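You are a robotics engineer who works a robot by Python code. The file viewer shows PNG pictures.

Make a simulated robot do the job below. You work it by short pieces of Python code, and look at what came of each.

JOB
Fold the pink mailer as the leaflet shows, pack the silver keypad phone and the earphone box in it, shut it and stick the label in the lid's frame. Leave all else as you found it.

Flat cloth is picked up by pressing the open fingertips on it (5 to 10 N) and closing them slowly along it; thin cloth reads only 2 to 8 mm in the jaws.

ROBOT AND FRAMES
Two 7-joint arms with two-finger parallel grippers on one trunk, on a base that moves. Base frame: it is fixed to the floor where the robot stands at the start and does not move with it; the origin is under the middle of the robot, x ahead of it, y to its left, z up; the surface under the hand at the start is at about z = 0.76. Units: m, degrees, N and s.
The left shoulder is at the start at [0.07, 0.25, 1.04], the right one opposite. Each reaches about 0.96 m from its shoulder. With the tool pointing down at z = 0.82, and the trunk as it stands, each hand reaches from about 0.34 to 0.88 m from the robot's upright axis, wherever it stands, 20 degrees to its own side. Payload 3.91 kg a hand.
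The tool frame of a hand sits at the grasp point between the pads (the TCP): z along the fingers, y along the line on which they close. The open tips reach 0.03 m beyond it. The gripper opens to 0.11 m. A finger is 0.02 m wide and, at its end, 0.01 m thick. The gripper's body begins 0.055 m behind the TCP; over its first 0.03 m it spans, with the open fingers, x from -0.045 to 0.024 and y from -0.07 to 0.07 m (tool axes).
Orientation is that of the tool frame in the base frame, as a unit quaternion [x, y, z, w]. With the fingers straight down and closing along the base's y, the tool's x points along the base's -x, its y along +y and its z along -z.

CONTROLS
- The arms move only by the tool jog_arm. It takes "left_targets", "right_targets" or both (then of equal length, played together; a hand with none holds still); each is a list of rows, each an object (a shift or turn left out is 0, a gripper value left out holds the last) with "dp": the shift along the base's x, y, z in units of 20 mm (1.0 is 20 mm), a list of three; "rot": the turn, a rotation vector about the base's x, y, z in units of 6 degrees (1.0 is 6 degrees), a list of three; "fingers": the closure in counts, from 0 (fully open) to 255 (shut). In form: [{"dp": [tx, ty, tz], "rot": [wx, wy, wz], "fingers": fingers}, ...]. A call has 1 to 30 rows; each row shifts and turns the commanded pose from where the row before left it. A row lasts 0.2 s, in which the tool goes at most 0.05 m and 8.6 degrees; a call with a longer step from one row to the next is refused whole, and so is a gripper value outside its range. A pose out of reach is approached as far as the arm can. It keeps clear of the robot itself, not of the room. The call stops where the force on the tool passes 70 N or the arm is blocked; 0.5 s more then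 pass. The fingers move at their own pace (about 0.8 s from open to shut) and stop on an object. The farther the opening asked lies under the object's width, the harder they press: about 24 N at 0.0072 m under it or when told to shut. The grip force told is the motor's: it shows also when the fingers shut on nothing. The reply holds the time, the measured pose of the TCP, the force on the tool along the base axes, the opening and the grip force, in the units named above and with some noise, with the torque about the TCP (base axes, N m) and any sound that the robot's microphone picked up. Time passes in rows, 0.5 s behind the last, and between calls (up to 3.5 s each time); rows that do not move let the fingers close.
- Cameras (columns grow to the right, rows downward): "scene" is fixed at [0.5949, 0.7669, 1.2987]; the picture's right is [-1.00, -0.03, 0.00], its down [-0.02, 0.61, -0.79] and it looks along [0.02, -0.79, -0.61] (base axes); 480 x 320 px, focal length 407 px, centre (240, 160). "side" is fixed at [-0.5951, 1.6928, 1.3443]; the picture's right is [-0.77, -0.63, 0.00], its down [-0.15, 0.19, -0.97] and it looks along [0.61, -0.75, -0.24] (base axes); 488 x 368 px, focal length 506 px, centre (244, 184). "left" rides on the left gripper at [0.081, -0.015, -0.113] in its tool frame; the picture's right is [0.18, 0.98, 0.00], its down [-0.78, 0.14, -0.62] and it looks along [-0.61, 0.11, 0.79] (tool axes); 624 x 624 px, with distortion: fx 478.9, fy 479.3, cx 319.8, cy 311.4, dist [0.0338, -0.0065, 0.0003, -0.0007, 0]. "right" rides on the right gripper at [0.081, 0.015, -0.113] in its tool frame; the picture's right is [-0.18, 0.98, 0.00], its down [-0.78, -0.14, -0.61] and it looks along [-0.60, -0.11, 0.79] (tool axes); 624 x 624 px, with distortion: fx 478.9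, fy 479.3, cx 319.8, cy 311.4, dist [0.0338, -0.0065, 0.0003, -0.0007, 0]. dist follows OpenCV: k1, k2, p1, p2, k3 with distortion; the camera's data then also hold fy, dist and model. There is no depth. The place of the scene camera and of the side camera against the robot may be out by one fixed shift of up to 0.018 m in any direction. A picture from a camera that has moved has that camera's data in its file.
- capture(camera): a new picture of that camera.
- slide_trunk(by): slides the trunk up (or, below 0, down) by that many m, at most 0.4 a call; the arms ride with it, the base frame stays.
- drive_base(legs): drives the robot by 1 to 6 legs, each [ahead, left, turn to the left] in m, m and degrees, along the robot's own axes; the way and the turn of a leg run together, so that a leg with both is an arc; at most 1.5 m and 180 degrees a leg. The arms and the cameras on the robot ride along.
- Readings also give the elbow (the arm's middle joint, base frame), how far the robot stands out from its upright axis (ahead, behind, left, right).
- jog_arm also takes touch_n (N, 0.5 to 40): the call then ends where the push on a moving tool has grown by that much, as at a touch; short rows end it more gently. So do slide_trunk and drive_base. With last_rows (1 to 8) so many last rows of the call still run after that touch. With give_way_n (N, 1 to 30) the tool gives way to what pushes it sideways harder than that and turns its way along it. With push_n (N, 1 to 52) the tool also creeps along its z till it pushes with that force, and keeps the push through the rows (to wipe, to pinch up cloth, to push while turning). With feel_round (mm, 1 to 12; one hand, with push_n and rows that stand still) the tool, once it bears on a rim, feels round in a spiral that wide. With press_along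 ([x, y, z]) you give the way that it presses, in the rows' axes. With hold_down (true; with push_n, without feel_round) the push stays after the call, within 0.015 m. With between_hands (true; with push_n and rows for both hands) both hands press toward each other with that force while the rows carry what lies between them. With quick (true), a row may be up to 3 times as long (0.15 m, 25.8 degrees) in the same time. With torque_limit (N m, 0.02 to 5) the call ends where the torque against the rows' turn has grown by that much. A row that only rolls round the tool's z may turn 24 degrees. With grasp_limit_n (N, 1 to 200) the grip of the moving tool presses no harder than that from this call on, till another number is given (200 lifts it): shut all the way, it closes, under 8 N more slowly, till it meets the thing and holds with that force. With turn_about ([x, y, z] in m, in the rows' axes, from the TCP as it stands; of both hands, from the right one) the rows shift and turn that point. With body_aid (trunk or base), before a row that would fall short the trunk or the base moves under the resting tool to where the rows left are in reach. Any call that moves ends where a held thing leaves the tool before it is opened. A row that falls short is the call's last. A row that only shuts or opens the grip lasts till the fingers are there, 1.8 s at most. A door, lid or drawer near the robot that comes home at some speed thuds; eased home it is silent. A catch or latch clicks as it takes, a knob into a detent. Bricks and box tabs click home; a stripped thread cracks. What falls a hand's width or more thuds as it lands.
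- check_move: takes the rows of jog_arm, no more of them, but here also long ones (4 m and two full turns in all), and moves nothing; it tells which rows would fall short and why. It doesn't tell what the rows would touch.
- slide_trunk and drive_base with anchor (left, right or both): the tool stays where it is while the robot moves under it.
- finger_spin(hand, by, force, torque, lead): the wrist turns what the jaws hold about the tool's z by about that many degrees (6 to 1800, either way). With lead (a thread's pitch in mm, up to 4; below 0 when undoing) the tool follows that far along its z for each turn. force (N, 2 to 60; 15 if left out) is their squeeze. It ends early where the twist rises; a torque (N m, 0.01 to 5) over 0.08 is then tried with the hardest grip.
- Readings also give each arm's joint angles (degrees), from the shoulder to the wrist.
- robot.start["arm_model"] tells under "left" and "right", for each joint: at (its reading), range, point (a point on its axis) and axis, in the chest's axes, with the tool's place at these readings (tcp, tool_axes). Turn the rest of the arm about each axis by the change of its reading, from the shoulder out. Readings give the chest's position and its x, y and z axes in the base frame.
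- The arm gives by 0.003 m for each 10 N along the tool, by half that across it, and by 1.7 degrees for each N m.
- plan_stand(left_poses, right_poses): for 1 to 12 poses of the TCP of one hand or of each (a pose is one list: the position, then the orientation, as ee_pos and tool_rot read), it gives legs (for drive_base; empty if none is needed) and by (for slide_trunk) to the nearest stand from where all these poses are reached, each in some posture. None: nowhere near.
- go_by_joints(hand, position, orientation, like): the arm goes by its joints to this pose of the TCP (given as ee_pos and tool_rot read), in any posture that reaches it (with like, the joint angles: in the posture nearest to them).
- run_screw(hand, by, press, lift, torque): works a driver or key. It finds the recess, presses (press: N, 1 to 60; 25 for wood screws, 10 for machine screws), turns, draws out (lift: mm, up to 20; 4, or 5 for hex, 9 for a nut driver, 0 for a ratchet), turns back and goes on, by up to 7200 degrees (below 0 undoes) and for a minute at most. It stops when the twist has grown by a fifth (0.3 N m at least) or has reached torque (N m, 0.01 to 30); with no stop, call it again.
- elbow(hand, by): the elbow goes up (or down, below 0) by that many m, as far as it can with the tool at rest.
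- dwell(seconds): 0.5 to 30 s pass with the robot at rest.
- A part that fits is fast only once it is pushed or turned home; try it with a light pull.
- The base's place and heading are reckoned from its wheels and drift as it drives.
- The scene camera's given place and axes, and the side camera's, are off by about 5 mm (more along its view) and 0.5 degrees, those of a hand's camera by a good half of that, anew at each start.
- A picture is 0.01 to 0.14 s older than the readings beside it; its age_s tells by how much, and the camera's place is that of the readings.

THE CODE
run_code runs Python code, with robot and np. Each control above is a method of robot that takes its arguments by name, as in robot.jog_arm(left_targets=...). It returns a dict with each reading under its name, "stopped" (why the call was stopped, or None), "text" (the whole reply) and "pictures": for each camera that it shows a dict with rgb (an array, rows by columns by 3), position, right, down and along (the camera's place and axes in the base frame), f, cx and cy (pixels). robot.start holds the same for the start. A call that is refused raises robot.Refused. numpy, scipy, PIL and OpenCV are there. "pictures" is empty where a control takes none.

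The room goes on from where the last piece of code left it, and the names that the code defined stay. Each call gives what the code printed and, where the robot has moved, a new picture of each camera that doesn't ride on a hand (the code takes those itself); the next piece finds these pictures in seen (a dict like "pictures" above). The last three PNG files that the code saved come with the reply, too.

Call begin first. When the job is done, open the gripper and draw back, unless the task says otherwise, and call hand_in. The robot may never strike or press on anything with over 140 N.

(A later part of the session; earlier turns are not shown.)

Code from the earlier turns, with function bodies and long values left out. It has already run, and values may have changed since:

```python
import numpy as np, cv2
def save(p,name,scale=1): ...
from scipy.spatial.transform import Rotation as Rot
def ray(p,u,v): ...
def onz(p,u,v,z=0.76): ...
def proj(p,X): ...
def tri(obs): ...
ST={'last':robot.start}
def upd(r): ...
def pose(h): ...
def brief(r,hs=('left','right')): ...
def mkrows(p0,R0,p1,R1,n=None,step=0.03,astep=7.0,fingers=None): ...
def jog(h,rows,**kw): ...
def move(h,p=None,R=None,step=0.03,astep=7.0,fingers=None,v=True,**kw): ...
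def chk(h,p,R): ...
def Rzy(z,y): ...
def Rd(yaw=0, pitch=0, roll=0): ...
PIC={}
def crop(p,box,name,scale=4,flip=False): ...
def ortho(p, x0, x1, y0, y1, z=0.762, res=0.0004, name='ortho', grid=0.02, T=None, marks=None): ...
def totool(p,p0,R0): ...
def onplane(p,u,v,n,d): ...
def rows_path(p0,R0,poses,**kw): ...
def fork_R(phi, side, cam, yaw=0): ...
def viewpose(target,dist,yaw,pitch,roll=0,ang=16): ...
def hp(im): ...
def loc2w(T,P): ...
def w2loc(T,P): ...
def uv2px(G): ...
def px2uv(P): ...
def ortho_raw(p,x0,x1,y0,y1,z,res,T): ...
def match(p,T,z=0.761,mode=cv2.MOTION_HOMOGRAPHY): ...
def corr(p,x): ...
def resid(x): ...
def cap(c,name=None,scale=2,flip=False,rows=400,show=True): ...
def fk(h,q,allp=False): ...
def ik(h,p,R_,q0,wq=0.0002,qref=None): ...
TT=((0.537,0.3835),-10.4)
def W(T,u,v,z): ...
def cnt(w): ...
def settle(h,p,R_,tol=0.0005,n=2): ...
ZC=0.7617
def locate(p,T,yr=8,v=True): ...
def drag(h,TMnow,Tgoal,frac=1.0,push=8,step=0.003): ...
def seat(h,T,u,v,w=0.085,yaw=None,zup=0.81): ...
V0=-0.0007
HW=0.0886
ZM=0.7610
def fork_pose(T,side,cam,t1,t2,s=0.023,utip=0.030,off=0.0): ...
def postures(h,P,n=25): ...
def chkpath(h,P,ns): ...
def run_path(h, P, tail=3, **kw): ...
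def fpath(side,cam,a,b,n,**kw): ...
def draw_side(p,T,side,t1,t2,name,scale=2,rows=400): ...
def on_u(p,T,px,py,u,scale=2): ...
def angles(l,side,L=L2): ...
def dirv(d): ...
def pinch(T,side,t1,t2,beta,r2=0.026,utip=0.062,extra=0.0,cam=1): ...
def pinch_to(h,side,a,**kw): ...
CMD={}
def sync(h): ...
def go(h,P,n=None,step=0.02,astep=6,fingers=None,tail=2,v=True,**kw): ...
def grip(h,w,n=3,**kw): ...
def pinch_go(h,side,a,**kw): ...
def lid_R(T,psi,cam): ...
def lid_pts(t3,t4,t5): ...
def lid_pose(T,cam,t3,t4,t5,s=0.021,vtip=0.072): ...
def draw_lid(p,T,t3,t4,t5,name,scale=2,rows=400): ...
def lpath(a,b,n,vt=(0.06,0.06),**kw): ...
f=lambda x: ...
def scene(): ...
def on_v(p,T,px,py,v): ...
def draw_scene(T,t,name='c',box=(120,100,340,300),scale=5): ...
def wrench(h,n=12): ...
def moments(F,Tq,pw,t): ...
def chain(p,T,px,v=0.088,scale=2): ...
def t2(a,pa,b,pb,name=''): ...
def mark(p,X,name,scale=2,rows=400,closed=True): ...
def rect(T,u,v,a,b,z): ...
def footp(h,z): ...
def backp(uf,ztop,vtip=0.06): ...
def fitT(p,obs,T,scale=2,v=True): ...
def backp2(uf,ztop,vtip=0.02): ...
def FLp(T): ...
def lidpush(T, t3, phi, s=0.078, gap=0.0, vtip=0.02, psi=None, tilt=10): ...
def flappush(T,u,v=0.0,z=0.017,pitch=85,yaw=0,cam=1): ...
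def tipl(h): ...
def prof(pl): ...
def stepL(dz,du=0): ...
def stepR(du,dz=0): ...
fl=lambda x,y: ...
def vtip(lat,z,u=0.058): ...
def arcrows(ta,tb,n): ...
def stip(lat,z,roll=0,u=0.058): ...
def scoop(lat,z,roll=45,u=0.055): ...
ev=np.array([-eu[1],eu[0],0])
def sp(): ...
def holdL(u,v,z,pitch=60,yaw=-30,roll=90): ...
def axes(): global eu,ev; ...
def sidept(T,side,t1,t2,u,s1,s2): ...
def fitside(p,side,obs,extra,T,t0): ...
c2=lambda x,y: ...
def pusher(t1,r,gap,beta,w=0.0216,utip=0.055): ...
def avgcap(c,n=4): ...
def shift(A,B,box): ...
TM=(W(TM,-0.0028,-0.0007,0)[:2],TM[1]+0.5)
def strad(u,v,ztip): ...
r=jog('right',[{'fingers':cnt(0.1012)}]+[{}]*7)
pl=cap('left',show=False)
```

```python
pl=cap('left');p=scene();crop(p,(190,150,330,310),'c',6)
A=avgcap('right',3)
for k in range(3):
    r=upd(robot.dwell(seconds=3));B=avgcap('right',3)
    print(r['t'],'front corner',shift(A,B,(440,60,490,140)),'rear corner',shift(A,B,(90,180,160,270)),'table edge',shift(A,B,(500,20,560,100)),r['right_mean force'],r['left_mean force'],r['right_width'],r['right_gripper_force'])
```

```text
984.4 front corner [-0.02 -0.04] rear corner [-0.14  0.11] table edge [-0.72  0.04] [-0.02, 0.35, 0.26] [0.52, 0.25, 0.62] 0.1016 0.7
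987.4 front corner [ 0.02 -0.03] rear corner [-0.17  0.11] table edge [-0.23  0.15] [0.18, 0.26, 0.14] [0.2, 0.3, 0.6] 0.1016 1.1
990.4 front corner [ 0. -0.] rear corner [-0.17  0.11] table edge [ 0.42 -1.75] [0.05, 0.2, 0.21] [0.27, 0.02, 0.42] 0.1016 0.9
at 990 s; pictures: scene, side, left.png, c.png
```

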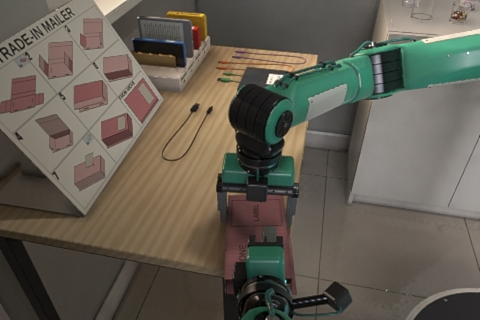

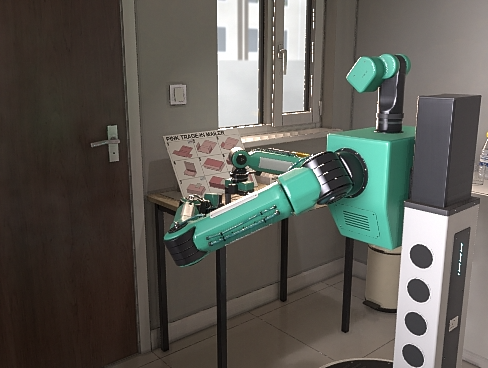

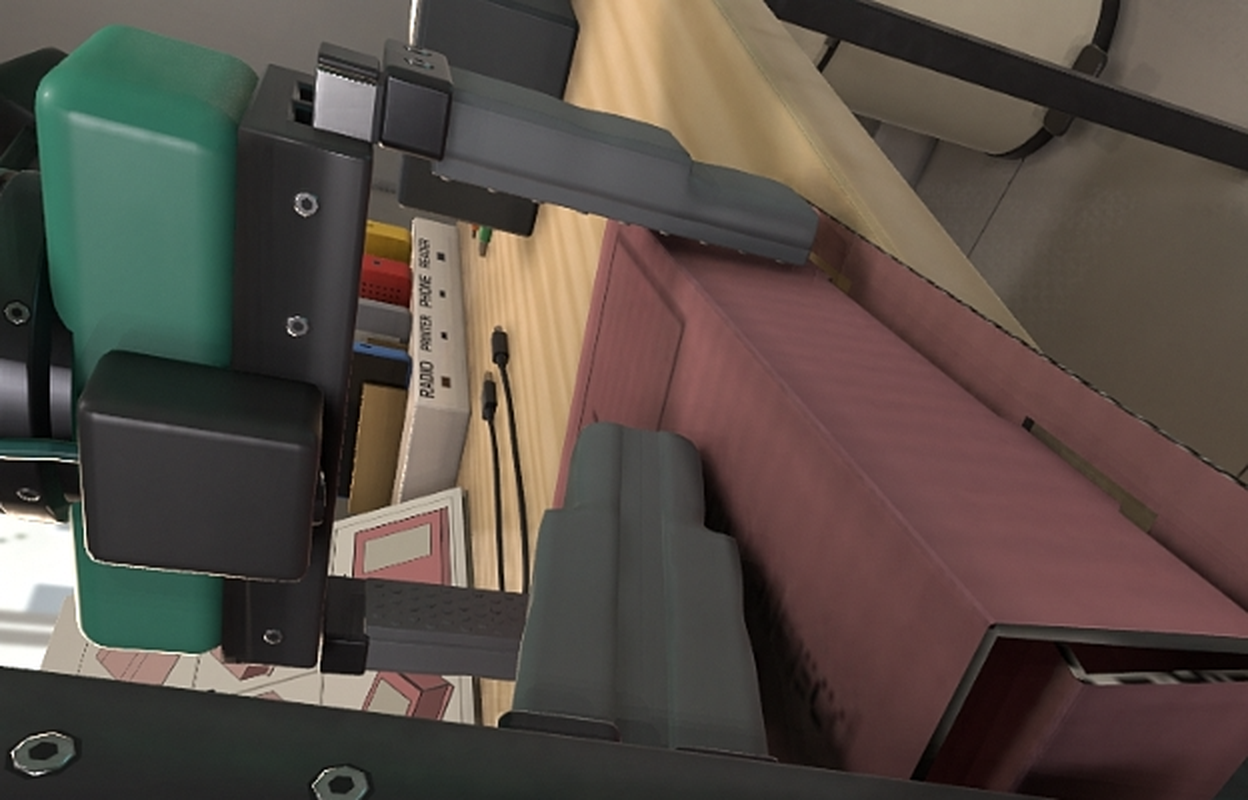

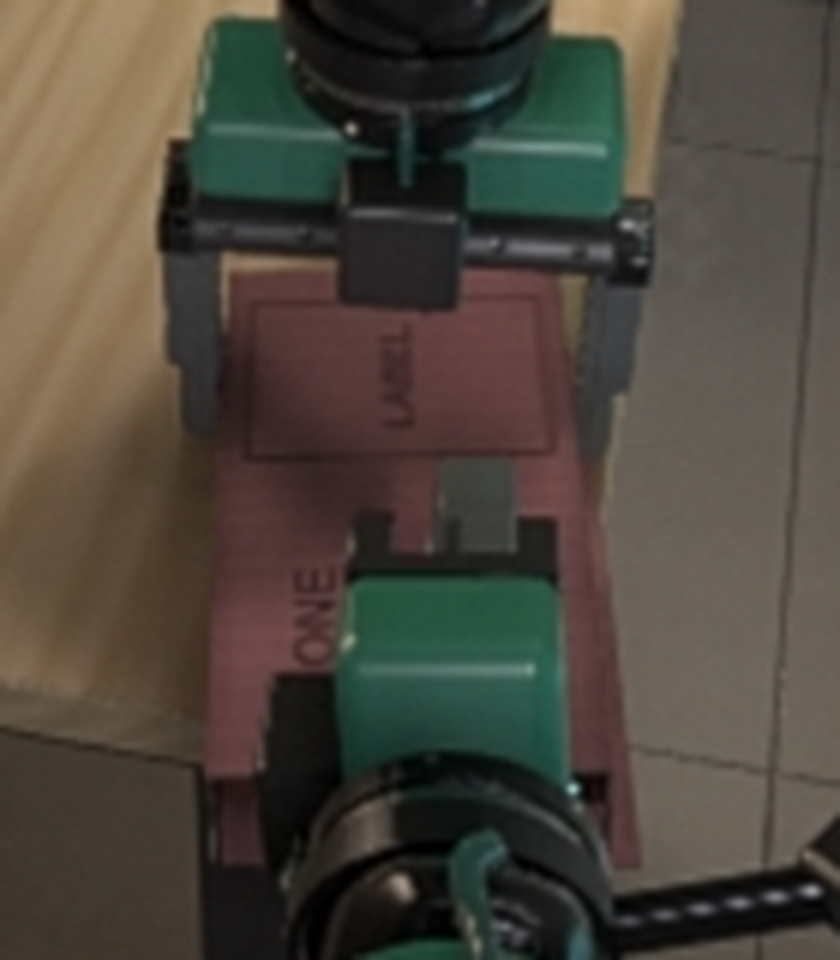

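```python
A=avgcap('right',2);p0=pose('right')[0];pl0=pose('left')[0]
def mon(tag):
    B=avgcap('right',2);r=ST['last']
    try: s=(shift(A,B,(440,60,490,140)),shift(A,B,(90,180,160,270)))
    except Exception as e: s='?'
    print(tag,r['t'],s,'dR',np.round((pose('right')[0]-p0)*1000,1),'dL',np.round((pose('left')[0]-pl0)*1000,1),r['right_width'],r['right_gripper_force'],r.get('right_mean force'),[l for l in r['text'].split('\n') if 'heard' in l])
r=jog('right',[{'fingers':cnt(0.0985)}]+[{}]*6);mon('sq')
cap('right',name='a')
for k in range(10):
    r=upd(robot.dwell(seconds=1.5));mon('dw')
cap('right');cap('left')
```

```text
sq 992.2 (array([1.99, 0.17], dtype=float32), array([ 1.72, -0.41], dtype=float32)) dR [0.2 0.3 0.1] dL [0.  0.1 0.1] 0.0998 6.5 [-0.36, -0.18, -0.03] []
dw 993.7 (array([1.97, 0.17], dtype=float32), array([ 1.72, -0.4 ], dtype=float32)) dR [0.2 0.2 0.1] dL [0.  0.  0.1] 0.0998 6.2 [-0.34, 0.63, 0.23] []
dw 995.2 (array([2.01, 0.2 ], dtype=float32), array([ 1.71, -0.37], dtype=float32)) dR [0.2 0.2 0.1] dL [0.  0.  0.1] 0.0998 6.1 [-0.32, 0.48, 0.25] []
dw 996.7 (array([2.02, 0.18], dtype=float32), array([ 1.69, -0.38], dtype=float32)) dR [0.2 0.2 0.1] dL [0.  0.  0.1] 0.0998 6.1 [-0.46, 0.43, -0.19] []
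dw 998.2 (array([2.02, 0.21], dtype=float32), array([ 1.71, -0.4 ], dtype=float32)) dR [0.2 0.2 0.1] dL [0.1 0.  0.1] 0.0998 6.6 [-0.36, 0.38, 0.16] []
dw 999.7 (array([2.02, 0.19], dtype=float32), array([ 1.67, -0.43], dtype=float32)) dR [0.2 0.1 0.1] dL [0.1 0.  0.1] 0.0998 6.1 [-0.32, 0.31, 0.15] []
dw 1001.2 (array([2.02, 0.17], dtype=float32), array([ 1.63, -0.4 ], dtype=float32)) dR [0.2 0.1 0.1] dL [ 0.  -0.1  0.1] 0.0998 6.0 [-0.09, 0.34, 0.37] []
dw 1002.7 (array([2.06, 0.18], dtype=float32), array([ 1.63, -0.42], dtype=float32)) dR [0.2 0.1 0.1] dL [ 0.  -0.1  0.1] 0.0998 6.7 [-0.38, 0.24, 0.14] []
dw 1004.2 (array([2.06, 0.17], dtype=float32), array([ 1.63, -0.44], dtype=float32)) dR [0.2 0.1 0.1] dL [ 0.  -0.1  0.1] 0.0998 6.2 [-0.2, 0.28, 0.05] []
dw 1005.7 (array([2.05, 0.14], dtype=float32), array([ 1.8 , -0.52], dtype=float32)) dR [0.2 0.1 0.1] dL [ 0.  -0.1  0.1] 0.0998 6.3 [-0.04, 0.19, 0.06] []
dw 1007.2 (array([2.06, 0.14], dtype=float32), array([ 1.62, -0.43], dtype=float32)) dR [0.2 0.1 0.1] dL [ 0.  -0.1  0.1] 0.0998 6.5 [-0.29, 0.04, 0.1] []
at 1007 s; pictures: scene, side, a.png, right.png, left.png
```

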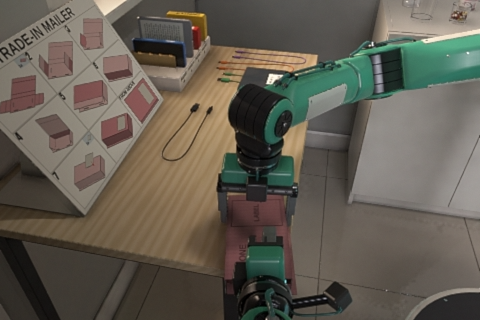

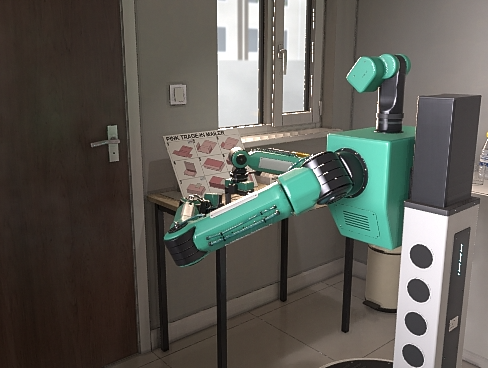

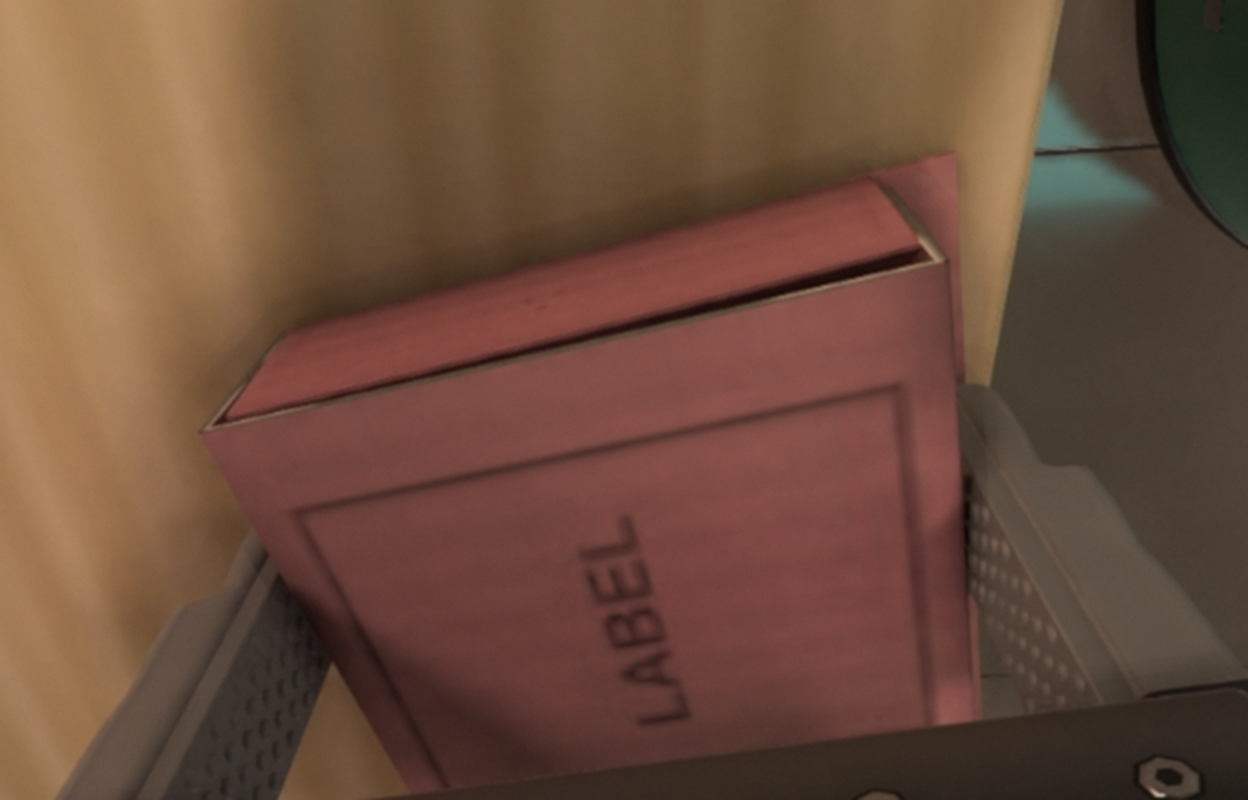

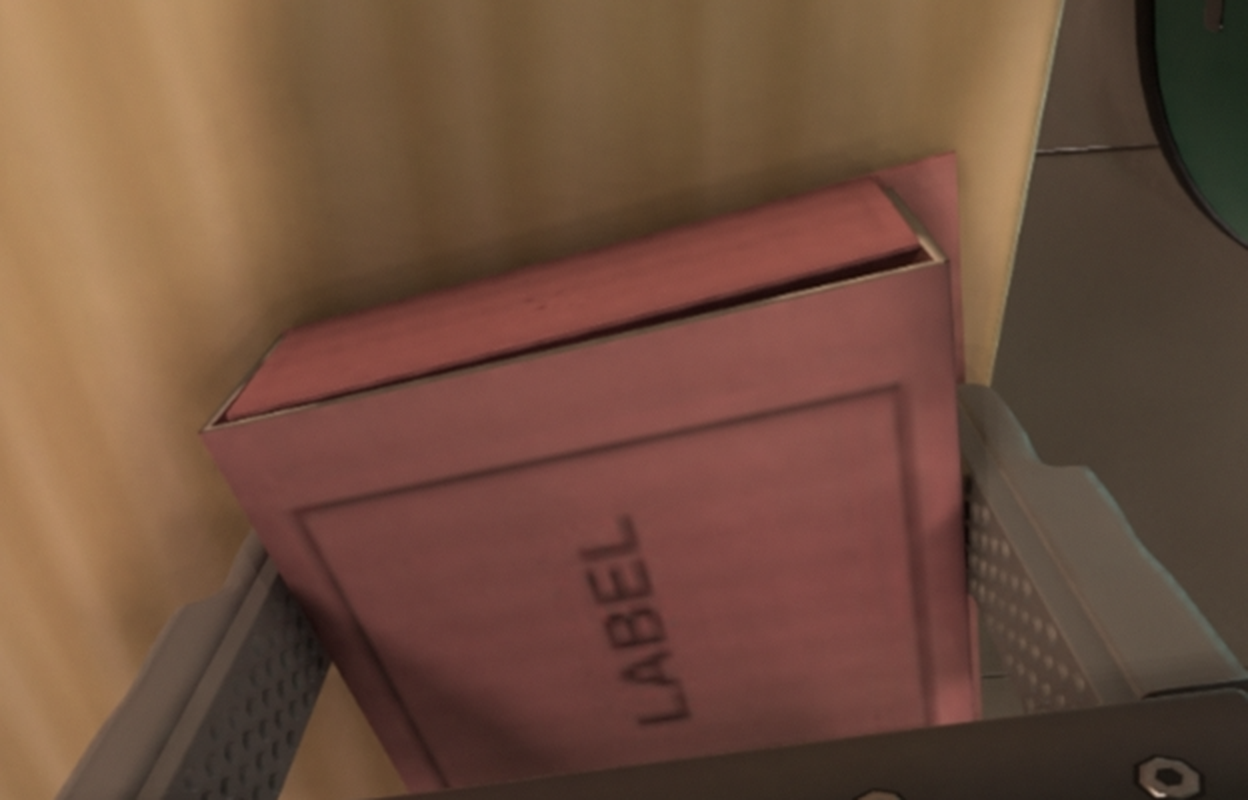

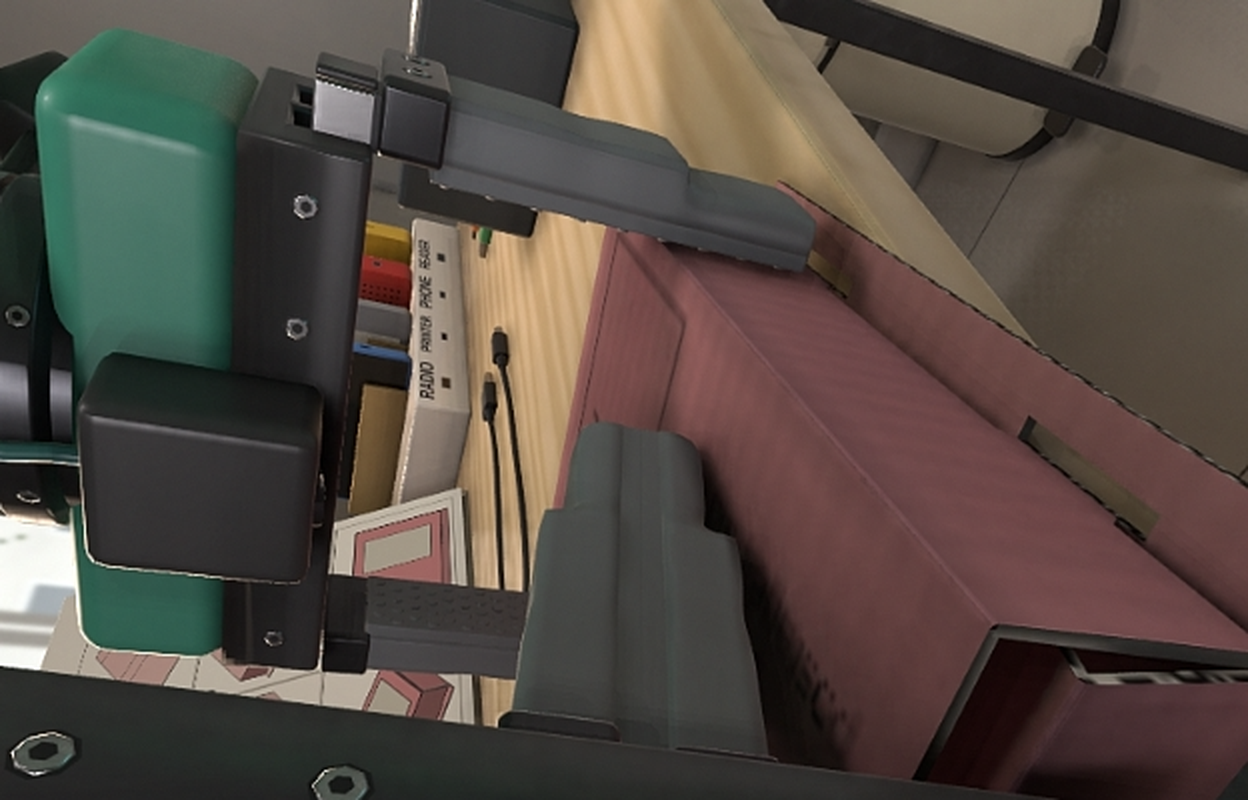

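```python
r=jog('right',[{'fingers':0}]+[{}]*6,grasp_limit_n=200);sync('right')
pr0,Rr=CMD['right']
go('left',(CMD['left'][0]+[0,0,0.006],None),n=3,tail=1,v=False)
go('right',(pr0+[0.001,0,0.035],Rr),step=0.006,tail=0,v=False)
go('right',(pr0+[0,-0.03,0.10],Rr),step=0.015,tail=2,v=False)
kw=dict(vtip=0.012,tilt=12)
P=[lidpush(TM,84,f,**kw) for f in np.arange(168,143,-4)]
go('left',P,step=0.01,tail=2,v=False)
go('left',(CMD['left'][0]+0.11*ev+[0,0,0.005],None),step=0.02,tail=3,v=False)
cap('left');cap('right');p=scene();crop(p,(190,150,330,310),'c',6)
```

```text
at 1018 s; pictures: scene, side, left.png, right.png, c.png
```

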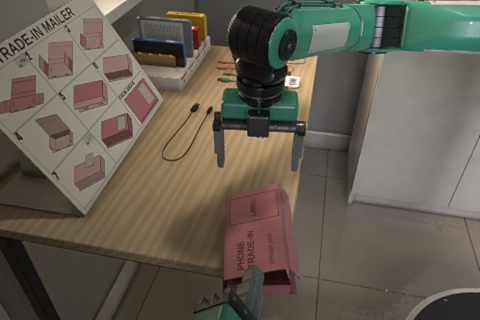

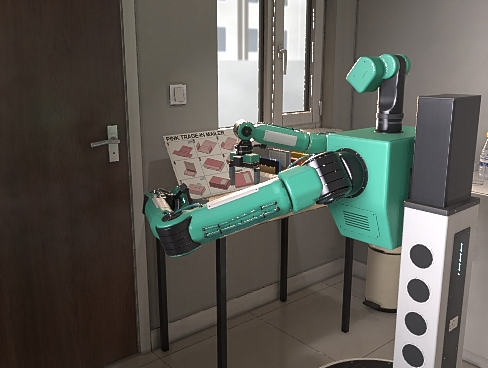

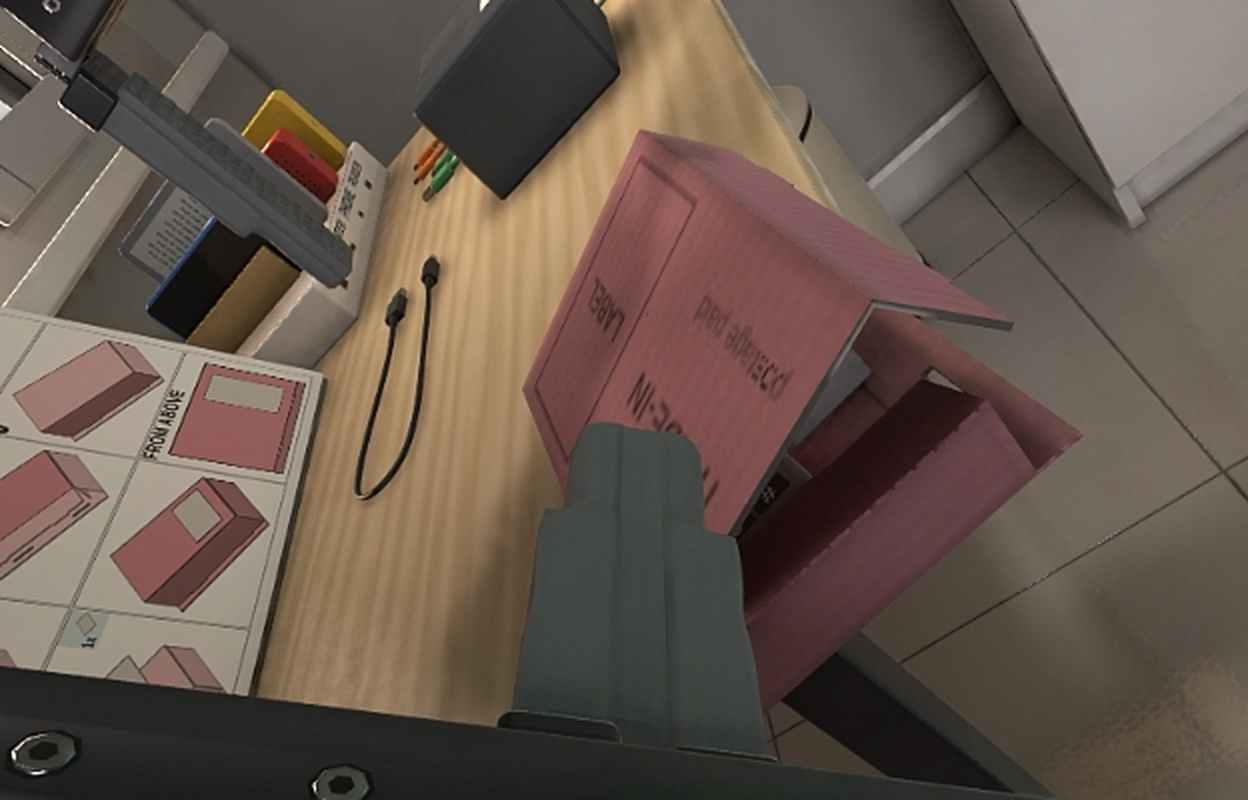

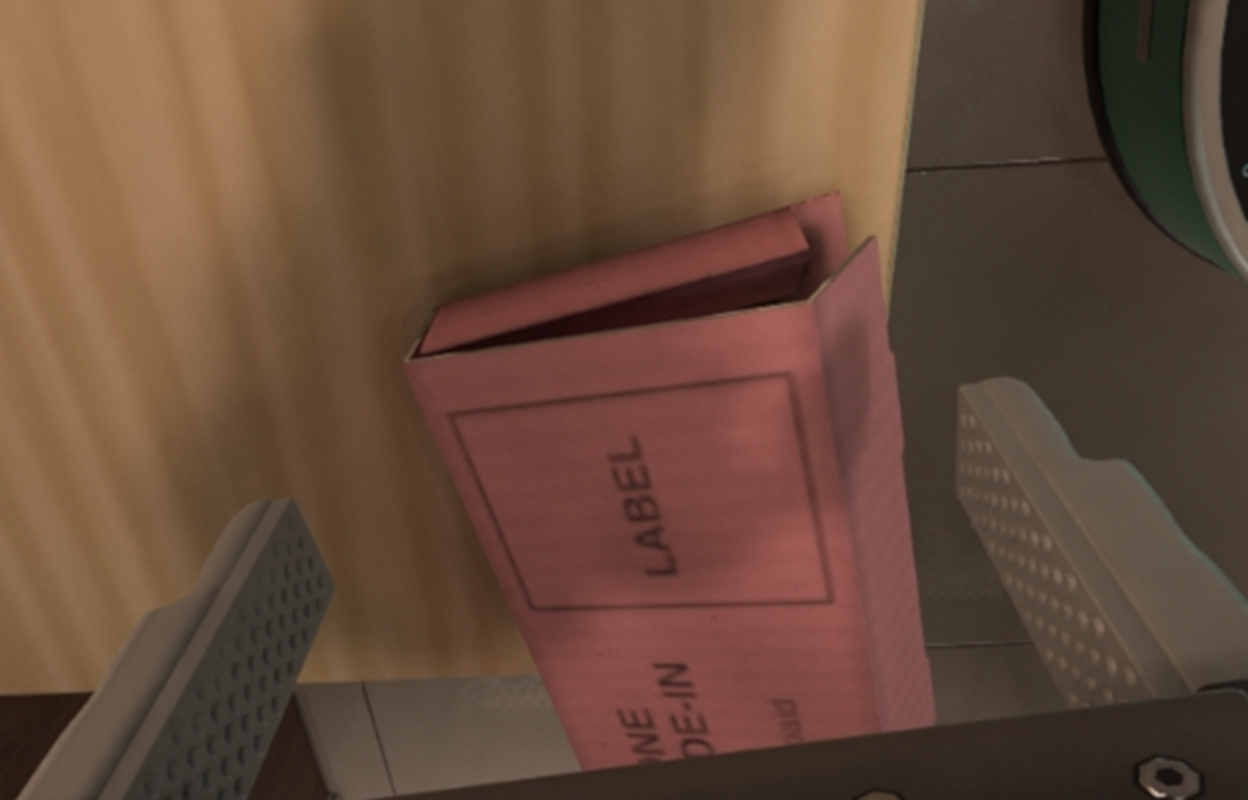

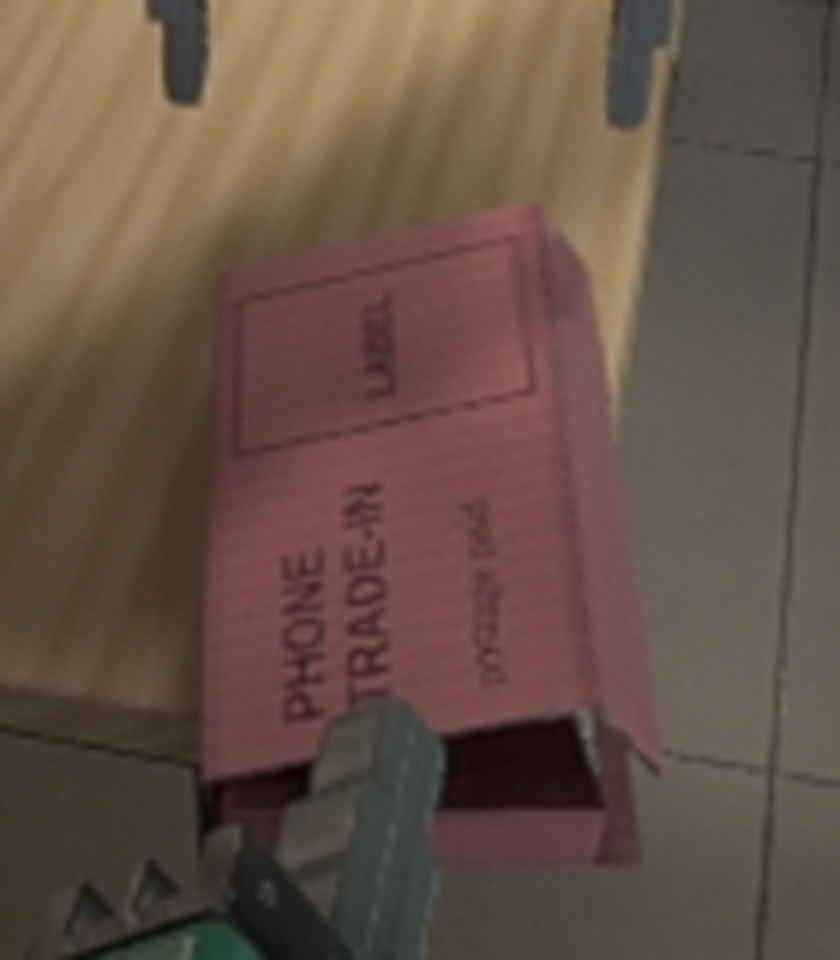

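```python
Rm1=Rot.from_euler('z',TM[1],degrees=True)*Rzy([0.7,0,-0.7],[0,-1,0])*Rot.from_euler('z',45,degrees=True)
go('right',[(W(TM,-0.03,-0.08,0.90),Rm1),(W(TM,-0.09,-0.05,0.85),fork_R(90,-1,1,TM[1])),(W(TM,-0.09,0.0,0.755),fork_R(90,-1,1,TM[1]))],step=0.025,astep=7,tail=4)
pr_=cap('right',show=False);mark(pr_,FLp(TM),'right');crop(pr_,(80,40,560,260),'c',2.6)
```

```text
t=1023.1 stopped=None
 right: p=[0.4318, 0.3224, 0.7547] z=[ 0.999 -0.044 -0.003] y=[-0.044 -0.999  0.004] F=[0.4, -1.1, -0.6] T=[0.03, 0.0, 0.01] w=0.1097 g=0.0
 right joints allow a turn about the tool's z of: [290.0, -140.0]
  off by [-0.  -1.3 -0.3] [-0.2  0.2  0.4] meanF [-0.01, 0.42, -0.13]
at 1023 s; pictures: scene, side, right.png, c.png
```

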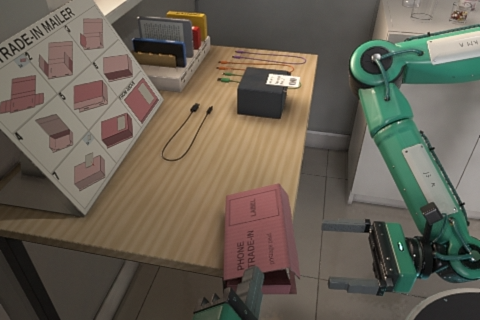

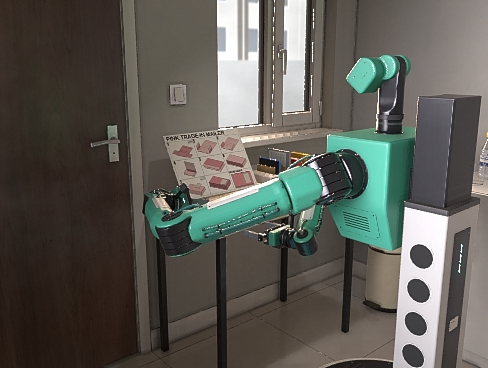

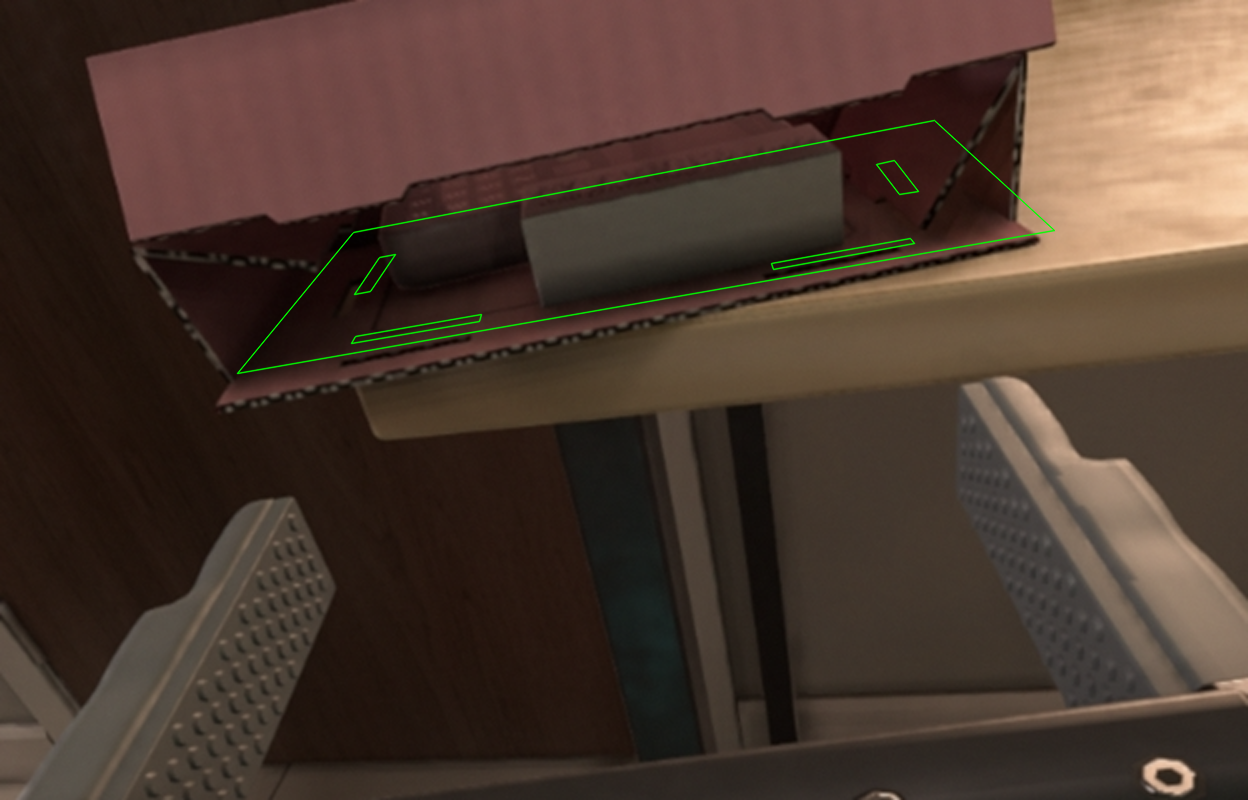

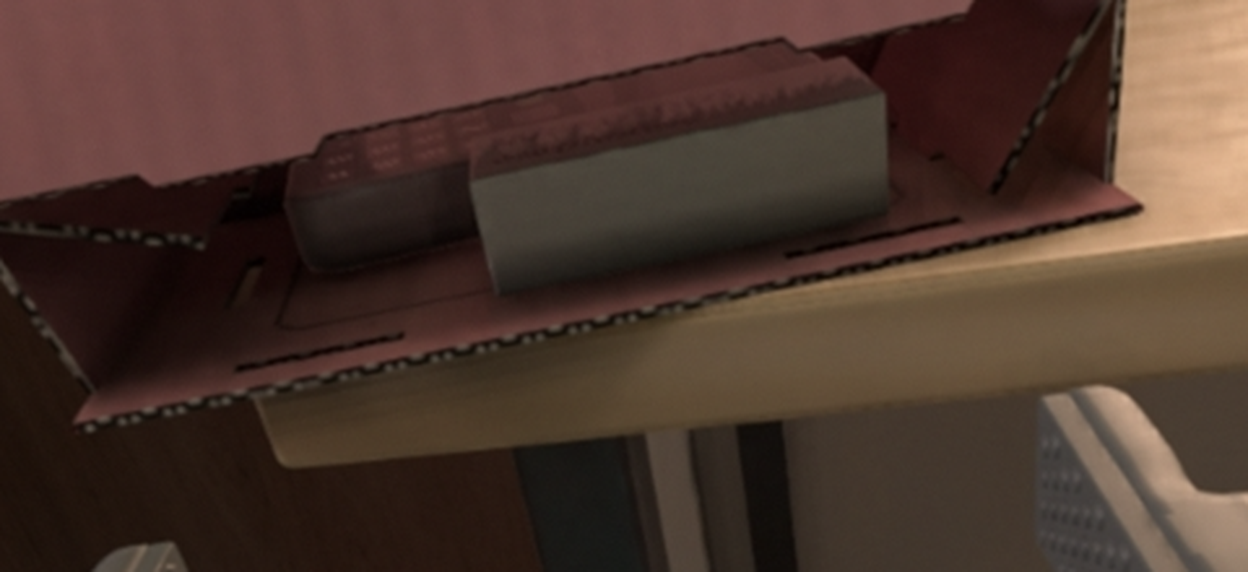

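```python
c2=lambda x,y:(160+x/1.3,80+y/1.3)
Tn=fitT(pr_,[((0,V0-HW,ZM),(1039,241)),((0,V0+HW,ZM),(218,408)),((0.009,-0.033,ZC),c2(786,256)),((0.009,-0.063,ZC),c2(960,220)),((0.009,0.033,ZC),c2(404,335)),((0.009,0.063,ZC),c2(236,369)),((0.043,0.0693,ZC),c2(235,305)),((0.073,0.0693,ZC),c2(257,260))],TM)
for n,px in [('phone FL',c2(322,273)),('phone L',c2(303,255)),('ear FL',c2(497,293)),('ear FR',c2(887,212)),('outline FL',c2(278,326))]:
    print(n,w2loc(Tn,onz(pr_,px[0]/2-.25,px[1]/2-.25,ZC)))
print(angles(on_u(pr_,Tn,*c2(205,243),0.0147),1))
Tl=fitT(PIC['left'],[((0,V0+HW,ZM),(1081,437)),((0.0115,V0+HW,ZM),(1036,472)),((0.107,V0-HW,ZM+0.034),(523,389))],Tn)
for T in (Tn,Tl): print([np.round(w2loc(TT,W(T,u,v,0))[0,:2],4) for u,v in [(0,0.088),(0,-0.089),(0.1065,0.088),(0.06,0)]])
print('table corner',w2loc(TT,onz(pr_,355/2,387/2,0.76)),w2loc(TT,onz(pr_,1240/2,246/2,0.76)))
```

```text
fit [0.5147 0.3205 1.427 ] [ 4.4 -3.2 -2.1 -2.6  0.4 -1.3  3.5 -1.9 -2.1 -1.4 -4.  -1.3 -3.2 -1.
 -1.5 -3. ] moved [-0.0071  0.001 ] 4.361040267501136
phone FL [[0.0494 0.0514 0.7617]]
phone L [[0.0639 0.0572 0.7617]]
ear FL [[0.0182 0.0162 0.7617]]
ear FR [[ 0.0186 -0.0518  0.7617]]
outline FL [[0.0237 0.0562 0.7617]]
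[ 80.1 120.9]
fit [0.5225 0.3207 2.5445] [-1.  -0.5  0.6  0.4  1.4  0.8] moved [0.0078 0.    ] 1.1175661340843093
[array([-0.0286,  0.0201]), array([ 0.0077, -0.1531]), array([0.0757, 0.0419]), array([ 0.0482, -0.0537])]
[array([-0.0226,  0.0214]), array([ 0.017 , -0.1511]), array([0.0812, 0.0452]), array([ 0.0556, -0.051 ])]
table corner [[-0.0263 -0.0117  0.76  ]] [[-0.0097 -0.1831  0.76  ]]
at 1023 s; pictures: none, as the robot has not moved
```

```python
TM=((np.array(Tn[0])+np.array(Tl[0]))/2,2.0);axes()
RF=fork_R(90,-1,1,TT[1])
def frontp(ex,ey=-0.075,z=0.003): return (W(TT,ex-0.03,ey,ZM+z),RF)
go('right',frontp(-0.04),step=0.015,fingers=cnt(0.095),tail=3,v=False)
r=go('right',frontp(-0.003),step=0.003,tail=3,touch_n=3)
print(w2loc(TT,pose('right')[0]+pose('right')[1].apply([0,0,0.03])))
cap('right');p=scene();crop(p,(190,150,330,310),'c',6)
```

```text
t=1027.6 stopped=None
 right: p=[0.4908, 0.3146, 0.7636] z=[ 0.984 -0.176 -0.004] y=[-0.176 -0.984  0.005] F=[0.8, -0.2, 0.4] T=[-0.01, -0.01, -0.03] w=0.0947 g=0.0
 right joints allow a turn about the tool's z of: [290.0, -140.0]
  off by [-0.2 -1.1 -0.4] [-0.2  0.3  0.3] meanF [-0.09, -0.06, 0.43]
[[-0.003  -0.076   0.7635]]
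at 1030 s; pictures: scene, side, right.png, c.png
```

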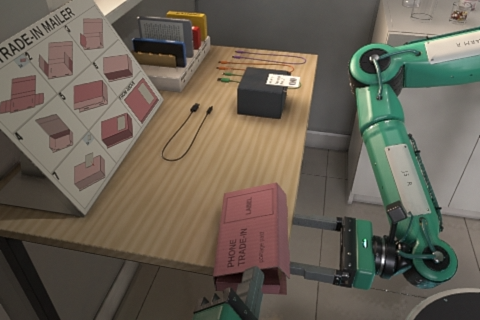

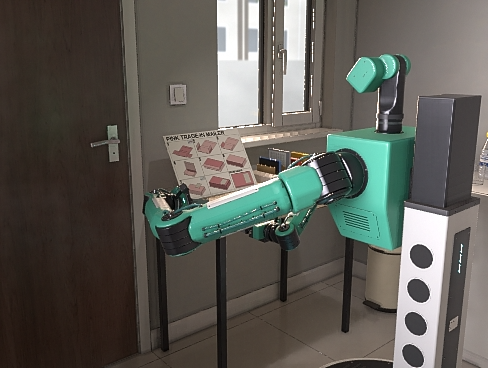

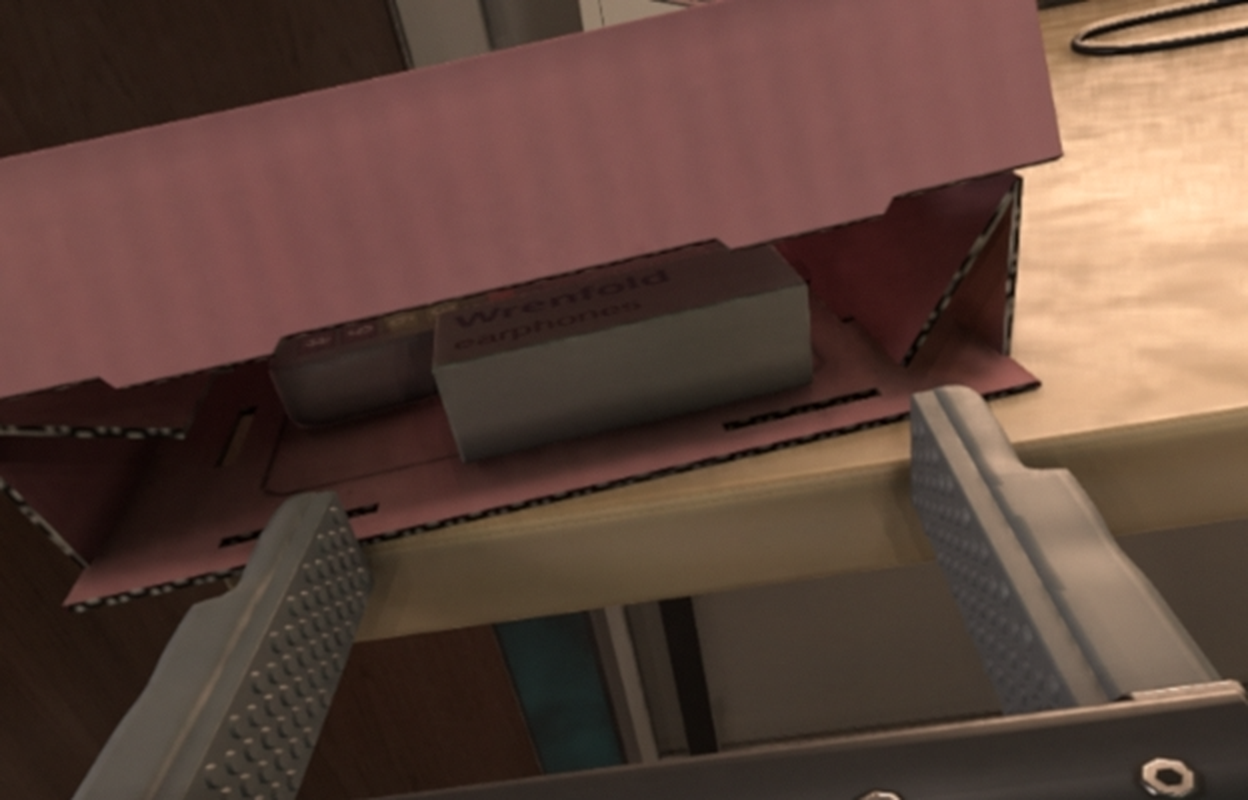

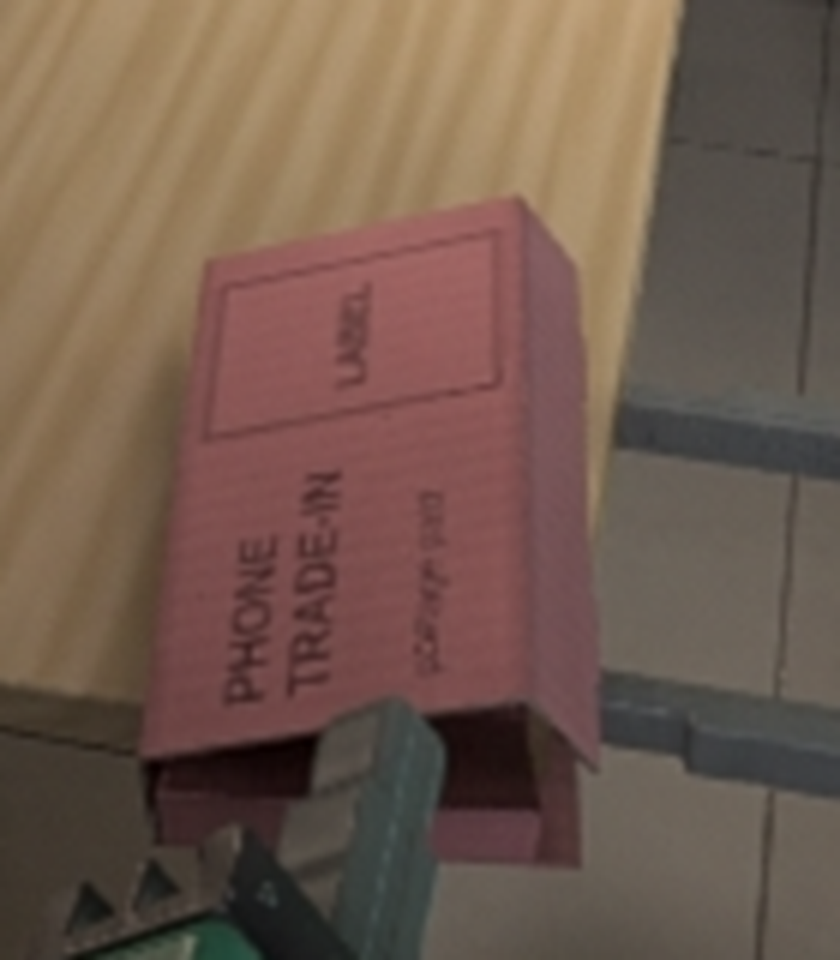

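```python
pr_=PIC['right']
Tn=fitT(pr_,[((0,V0-HW,ZM),(1040,384)),((0,V0+HW,ZM),(67,607)),((0.009,-0.033,ZC),(725,427)),((0.009,-0.063,ZC),(877,392)),((0.009,0.033,ZC),(377,508)),((0.009,0.063,ZC),(221,543))],TM)
TM=(W(Tn,0.004,0,0)[:2],Tn[1]);axes()
print([np.round(w2loc(TT,W(TM,u,v,0))[0,:2],4) for u,v in [(0,0.088),(0,-0.089),(0.1065,0.088),(0.058,0.088),(0.06,0)]])
go('right',frontp(-0.045,ey=-0.09,z=0.0),step=0.015,tail=1,v=False)
RS=Rot.from_euler('z',TT[1],degrees=True)*Rzy([0,-1,-0.05],[-1,0,0])
print(RS.apply([1,0,0]))
def sidep(ex,ey,z=0.0145): return (W(TT,ex,ey,ZM+z)-RS.apply([0,0,0.03]),RS)
exc=w2loc(TT,W(TM,0.058,0.088,0))[0,0]
chkpath('left',[sidep(exc,0.085,0.03),sidep(exc,0.06),sidep(exc+0.02,-0.015)],[10,2,4])
go('left',[sidep(exc,0.095,0.04),sidep(exc,0.065)],step=0.02,fingers=cnt(0.055),tail=4)
pl=cap('left',show=False);draw_side(pl,TM,1,79,120,'left')
```

```text
fit [ 0.5257  0.3211 -2.0252] [ 3.3 -3.2 -2.5 -1.5 -0.4 -1.1  3.1 -2.1 -1.6 -1.4 -4.3 -0.6] moved [0.0071 0.0003] -4.025218170874412
[array([-0.0087,  0.0242]), array([ 0.017 , -0.1509]), array([0.0966, 0.0398]), array([0.0486, 0.0327]), array([ 0.0634, -0.0541])]
[-0.009  -0.0491  0.9988]
16 every row is in reach
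t=1038.1 stopped=None
 left: p=[0.6039, 0.4686, 0.7741] z=[-0.173 -0.983 -0.054] y=[-0.985  0.173  0.001] F=[-0.3, 0.7, 0.4] T=[0.02, -0.02, -0.01] w=0.0551 g=0.0
 left joints allow a turn about the tool's z of: [80.0, -310.0]
  off by [ 1.9  0.5 -2.9] [ 0.2 -0.   0.4] meanF [-0.23, -0.09, -0.23]
at 1038 s; pictures: scene, side, left.png
```

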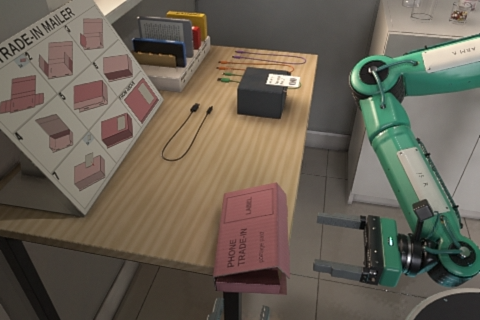

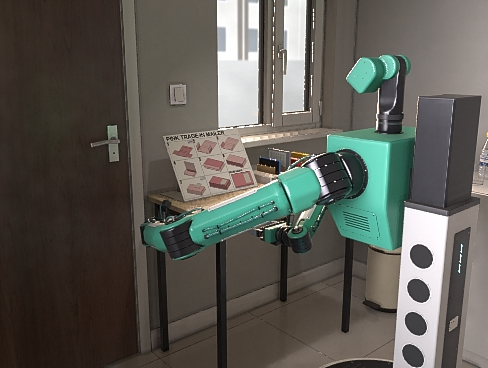

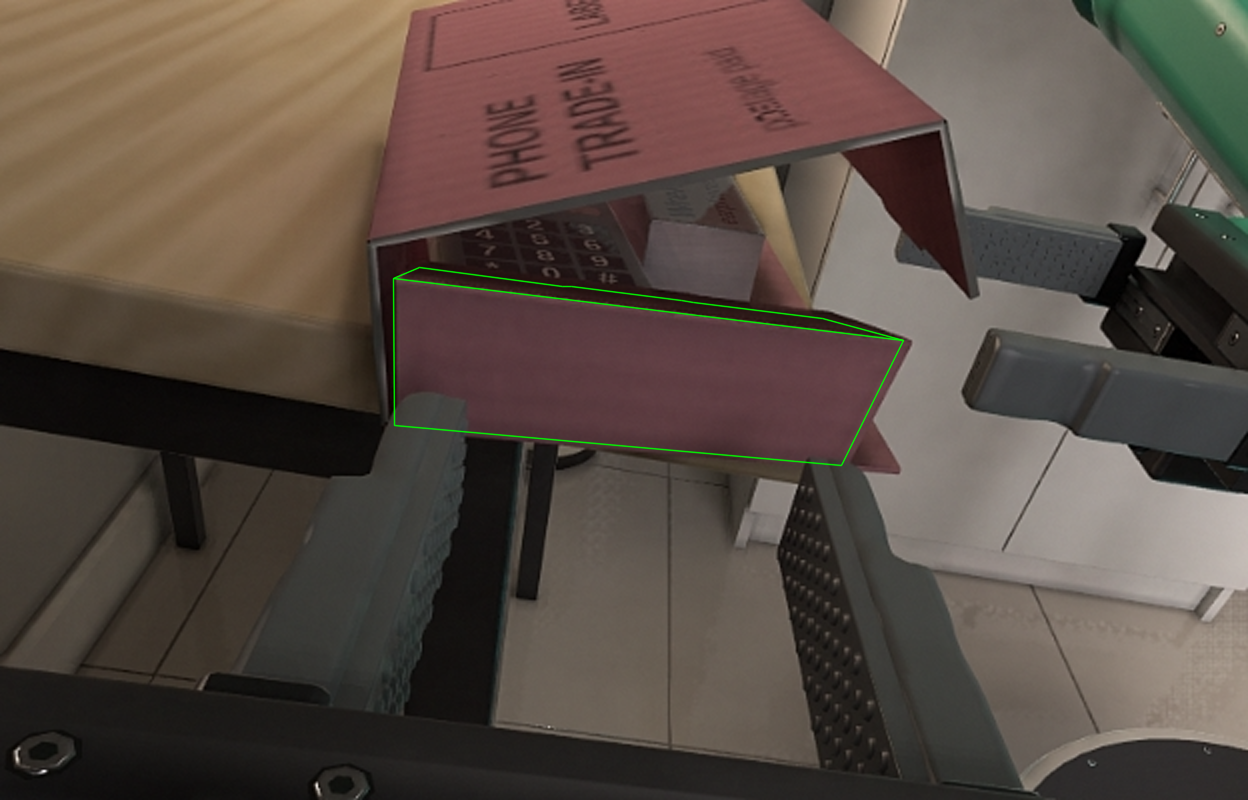

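```python
print(TM,TT,pose('left'),pose('right'))
pl=cap('left',scale=1.5,rows=624);pr=cap('right',scale=1.5,rows=624);ps=scene();crop(ps,(120,100,340,300),'c',scale=4)
```

```text
(array([0.5297, 0.321 ]), np.float64(-2.0252181708744126)) ((0.537, 0.3835), -10.4) (array([0.6039, 0.4686, 0.7741]), Rotation.from_matrix(array([[-0.0087, -0.9849, -0.1731],
                            [-0.0534,  0.1734, -0.9834],
                            [ 0.9985,  0.0007, -0.0541]]))) (array([0.4473, 0.3076, 0.7581]), Rotation.from_matrix(array([[ 0.0061, -0.1775,  0.9841],
                            [ 0.0051, -0.9841, -0.1776],
                            [ 1.    ,  0.0061, -0.0051]])))
at 1038 s; pictures: left.png, right.png, c.png
```

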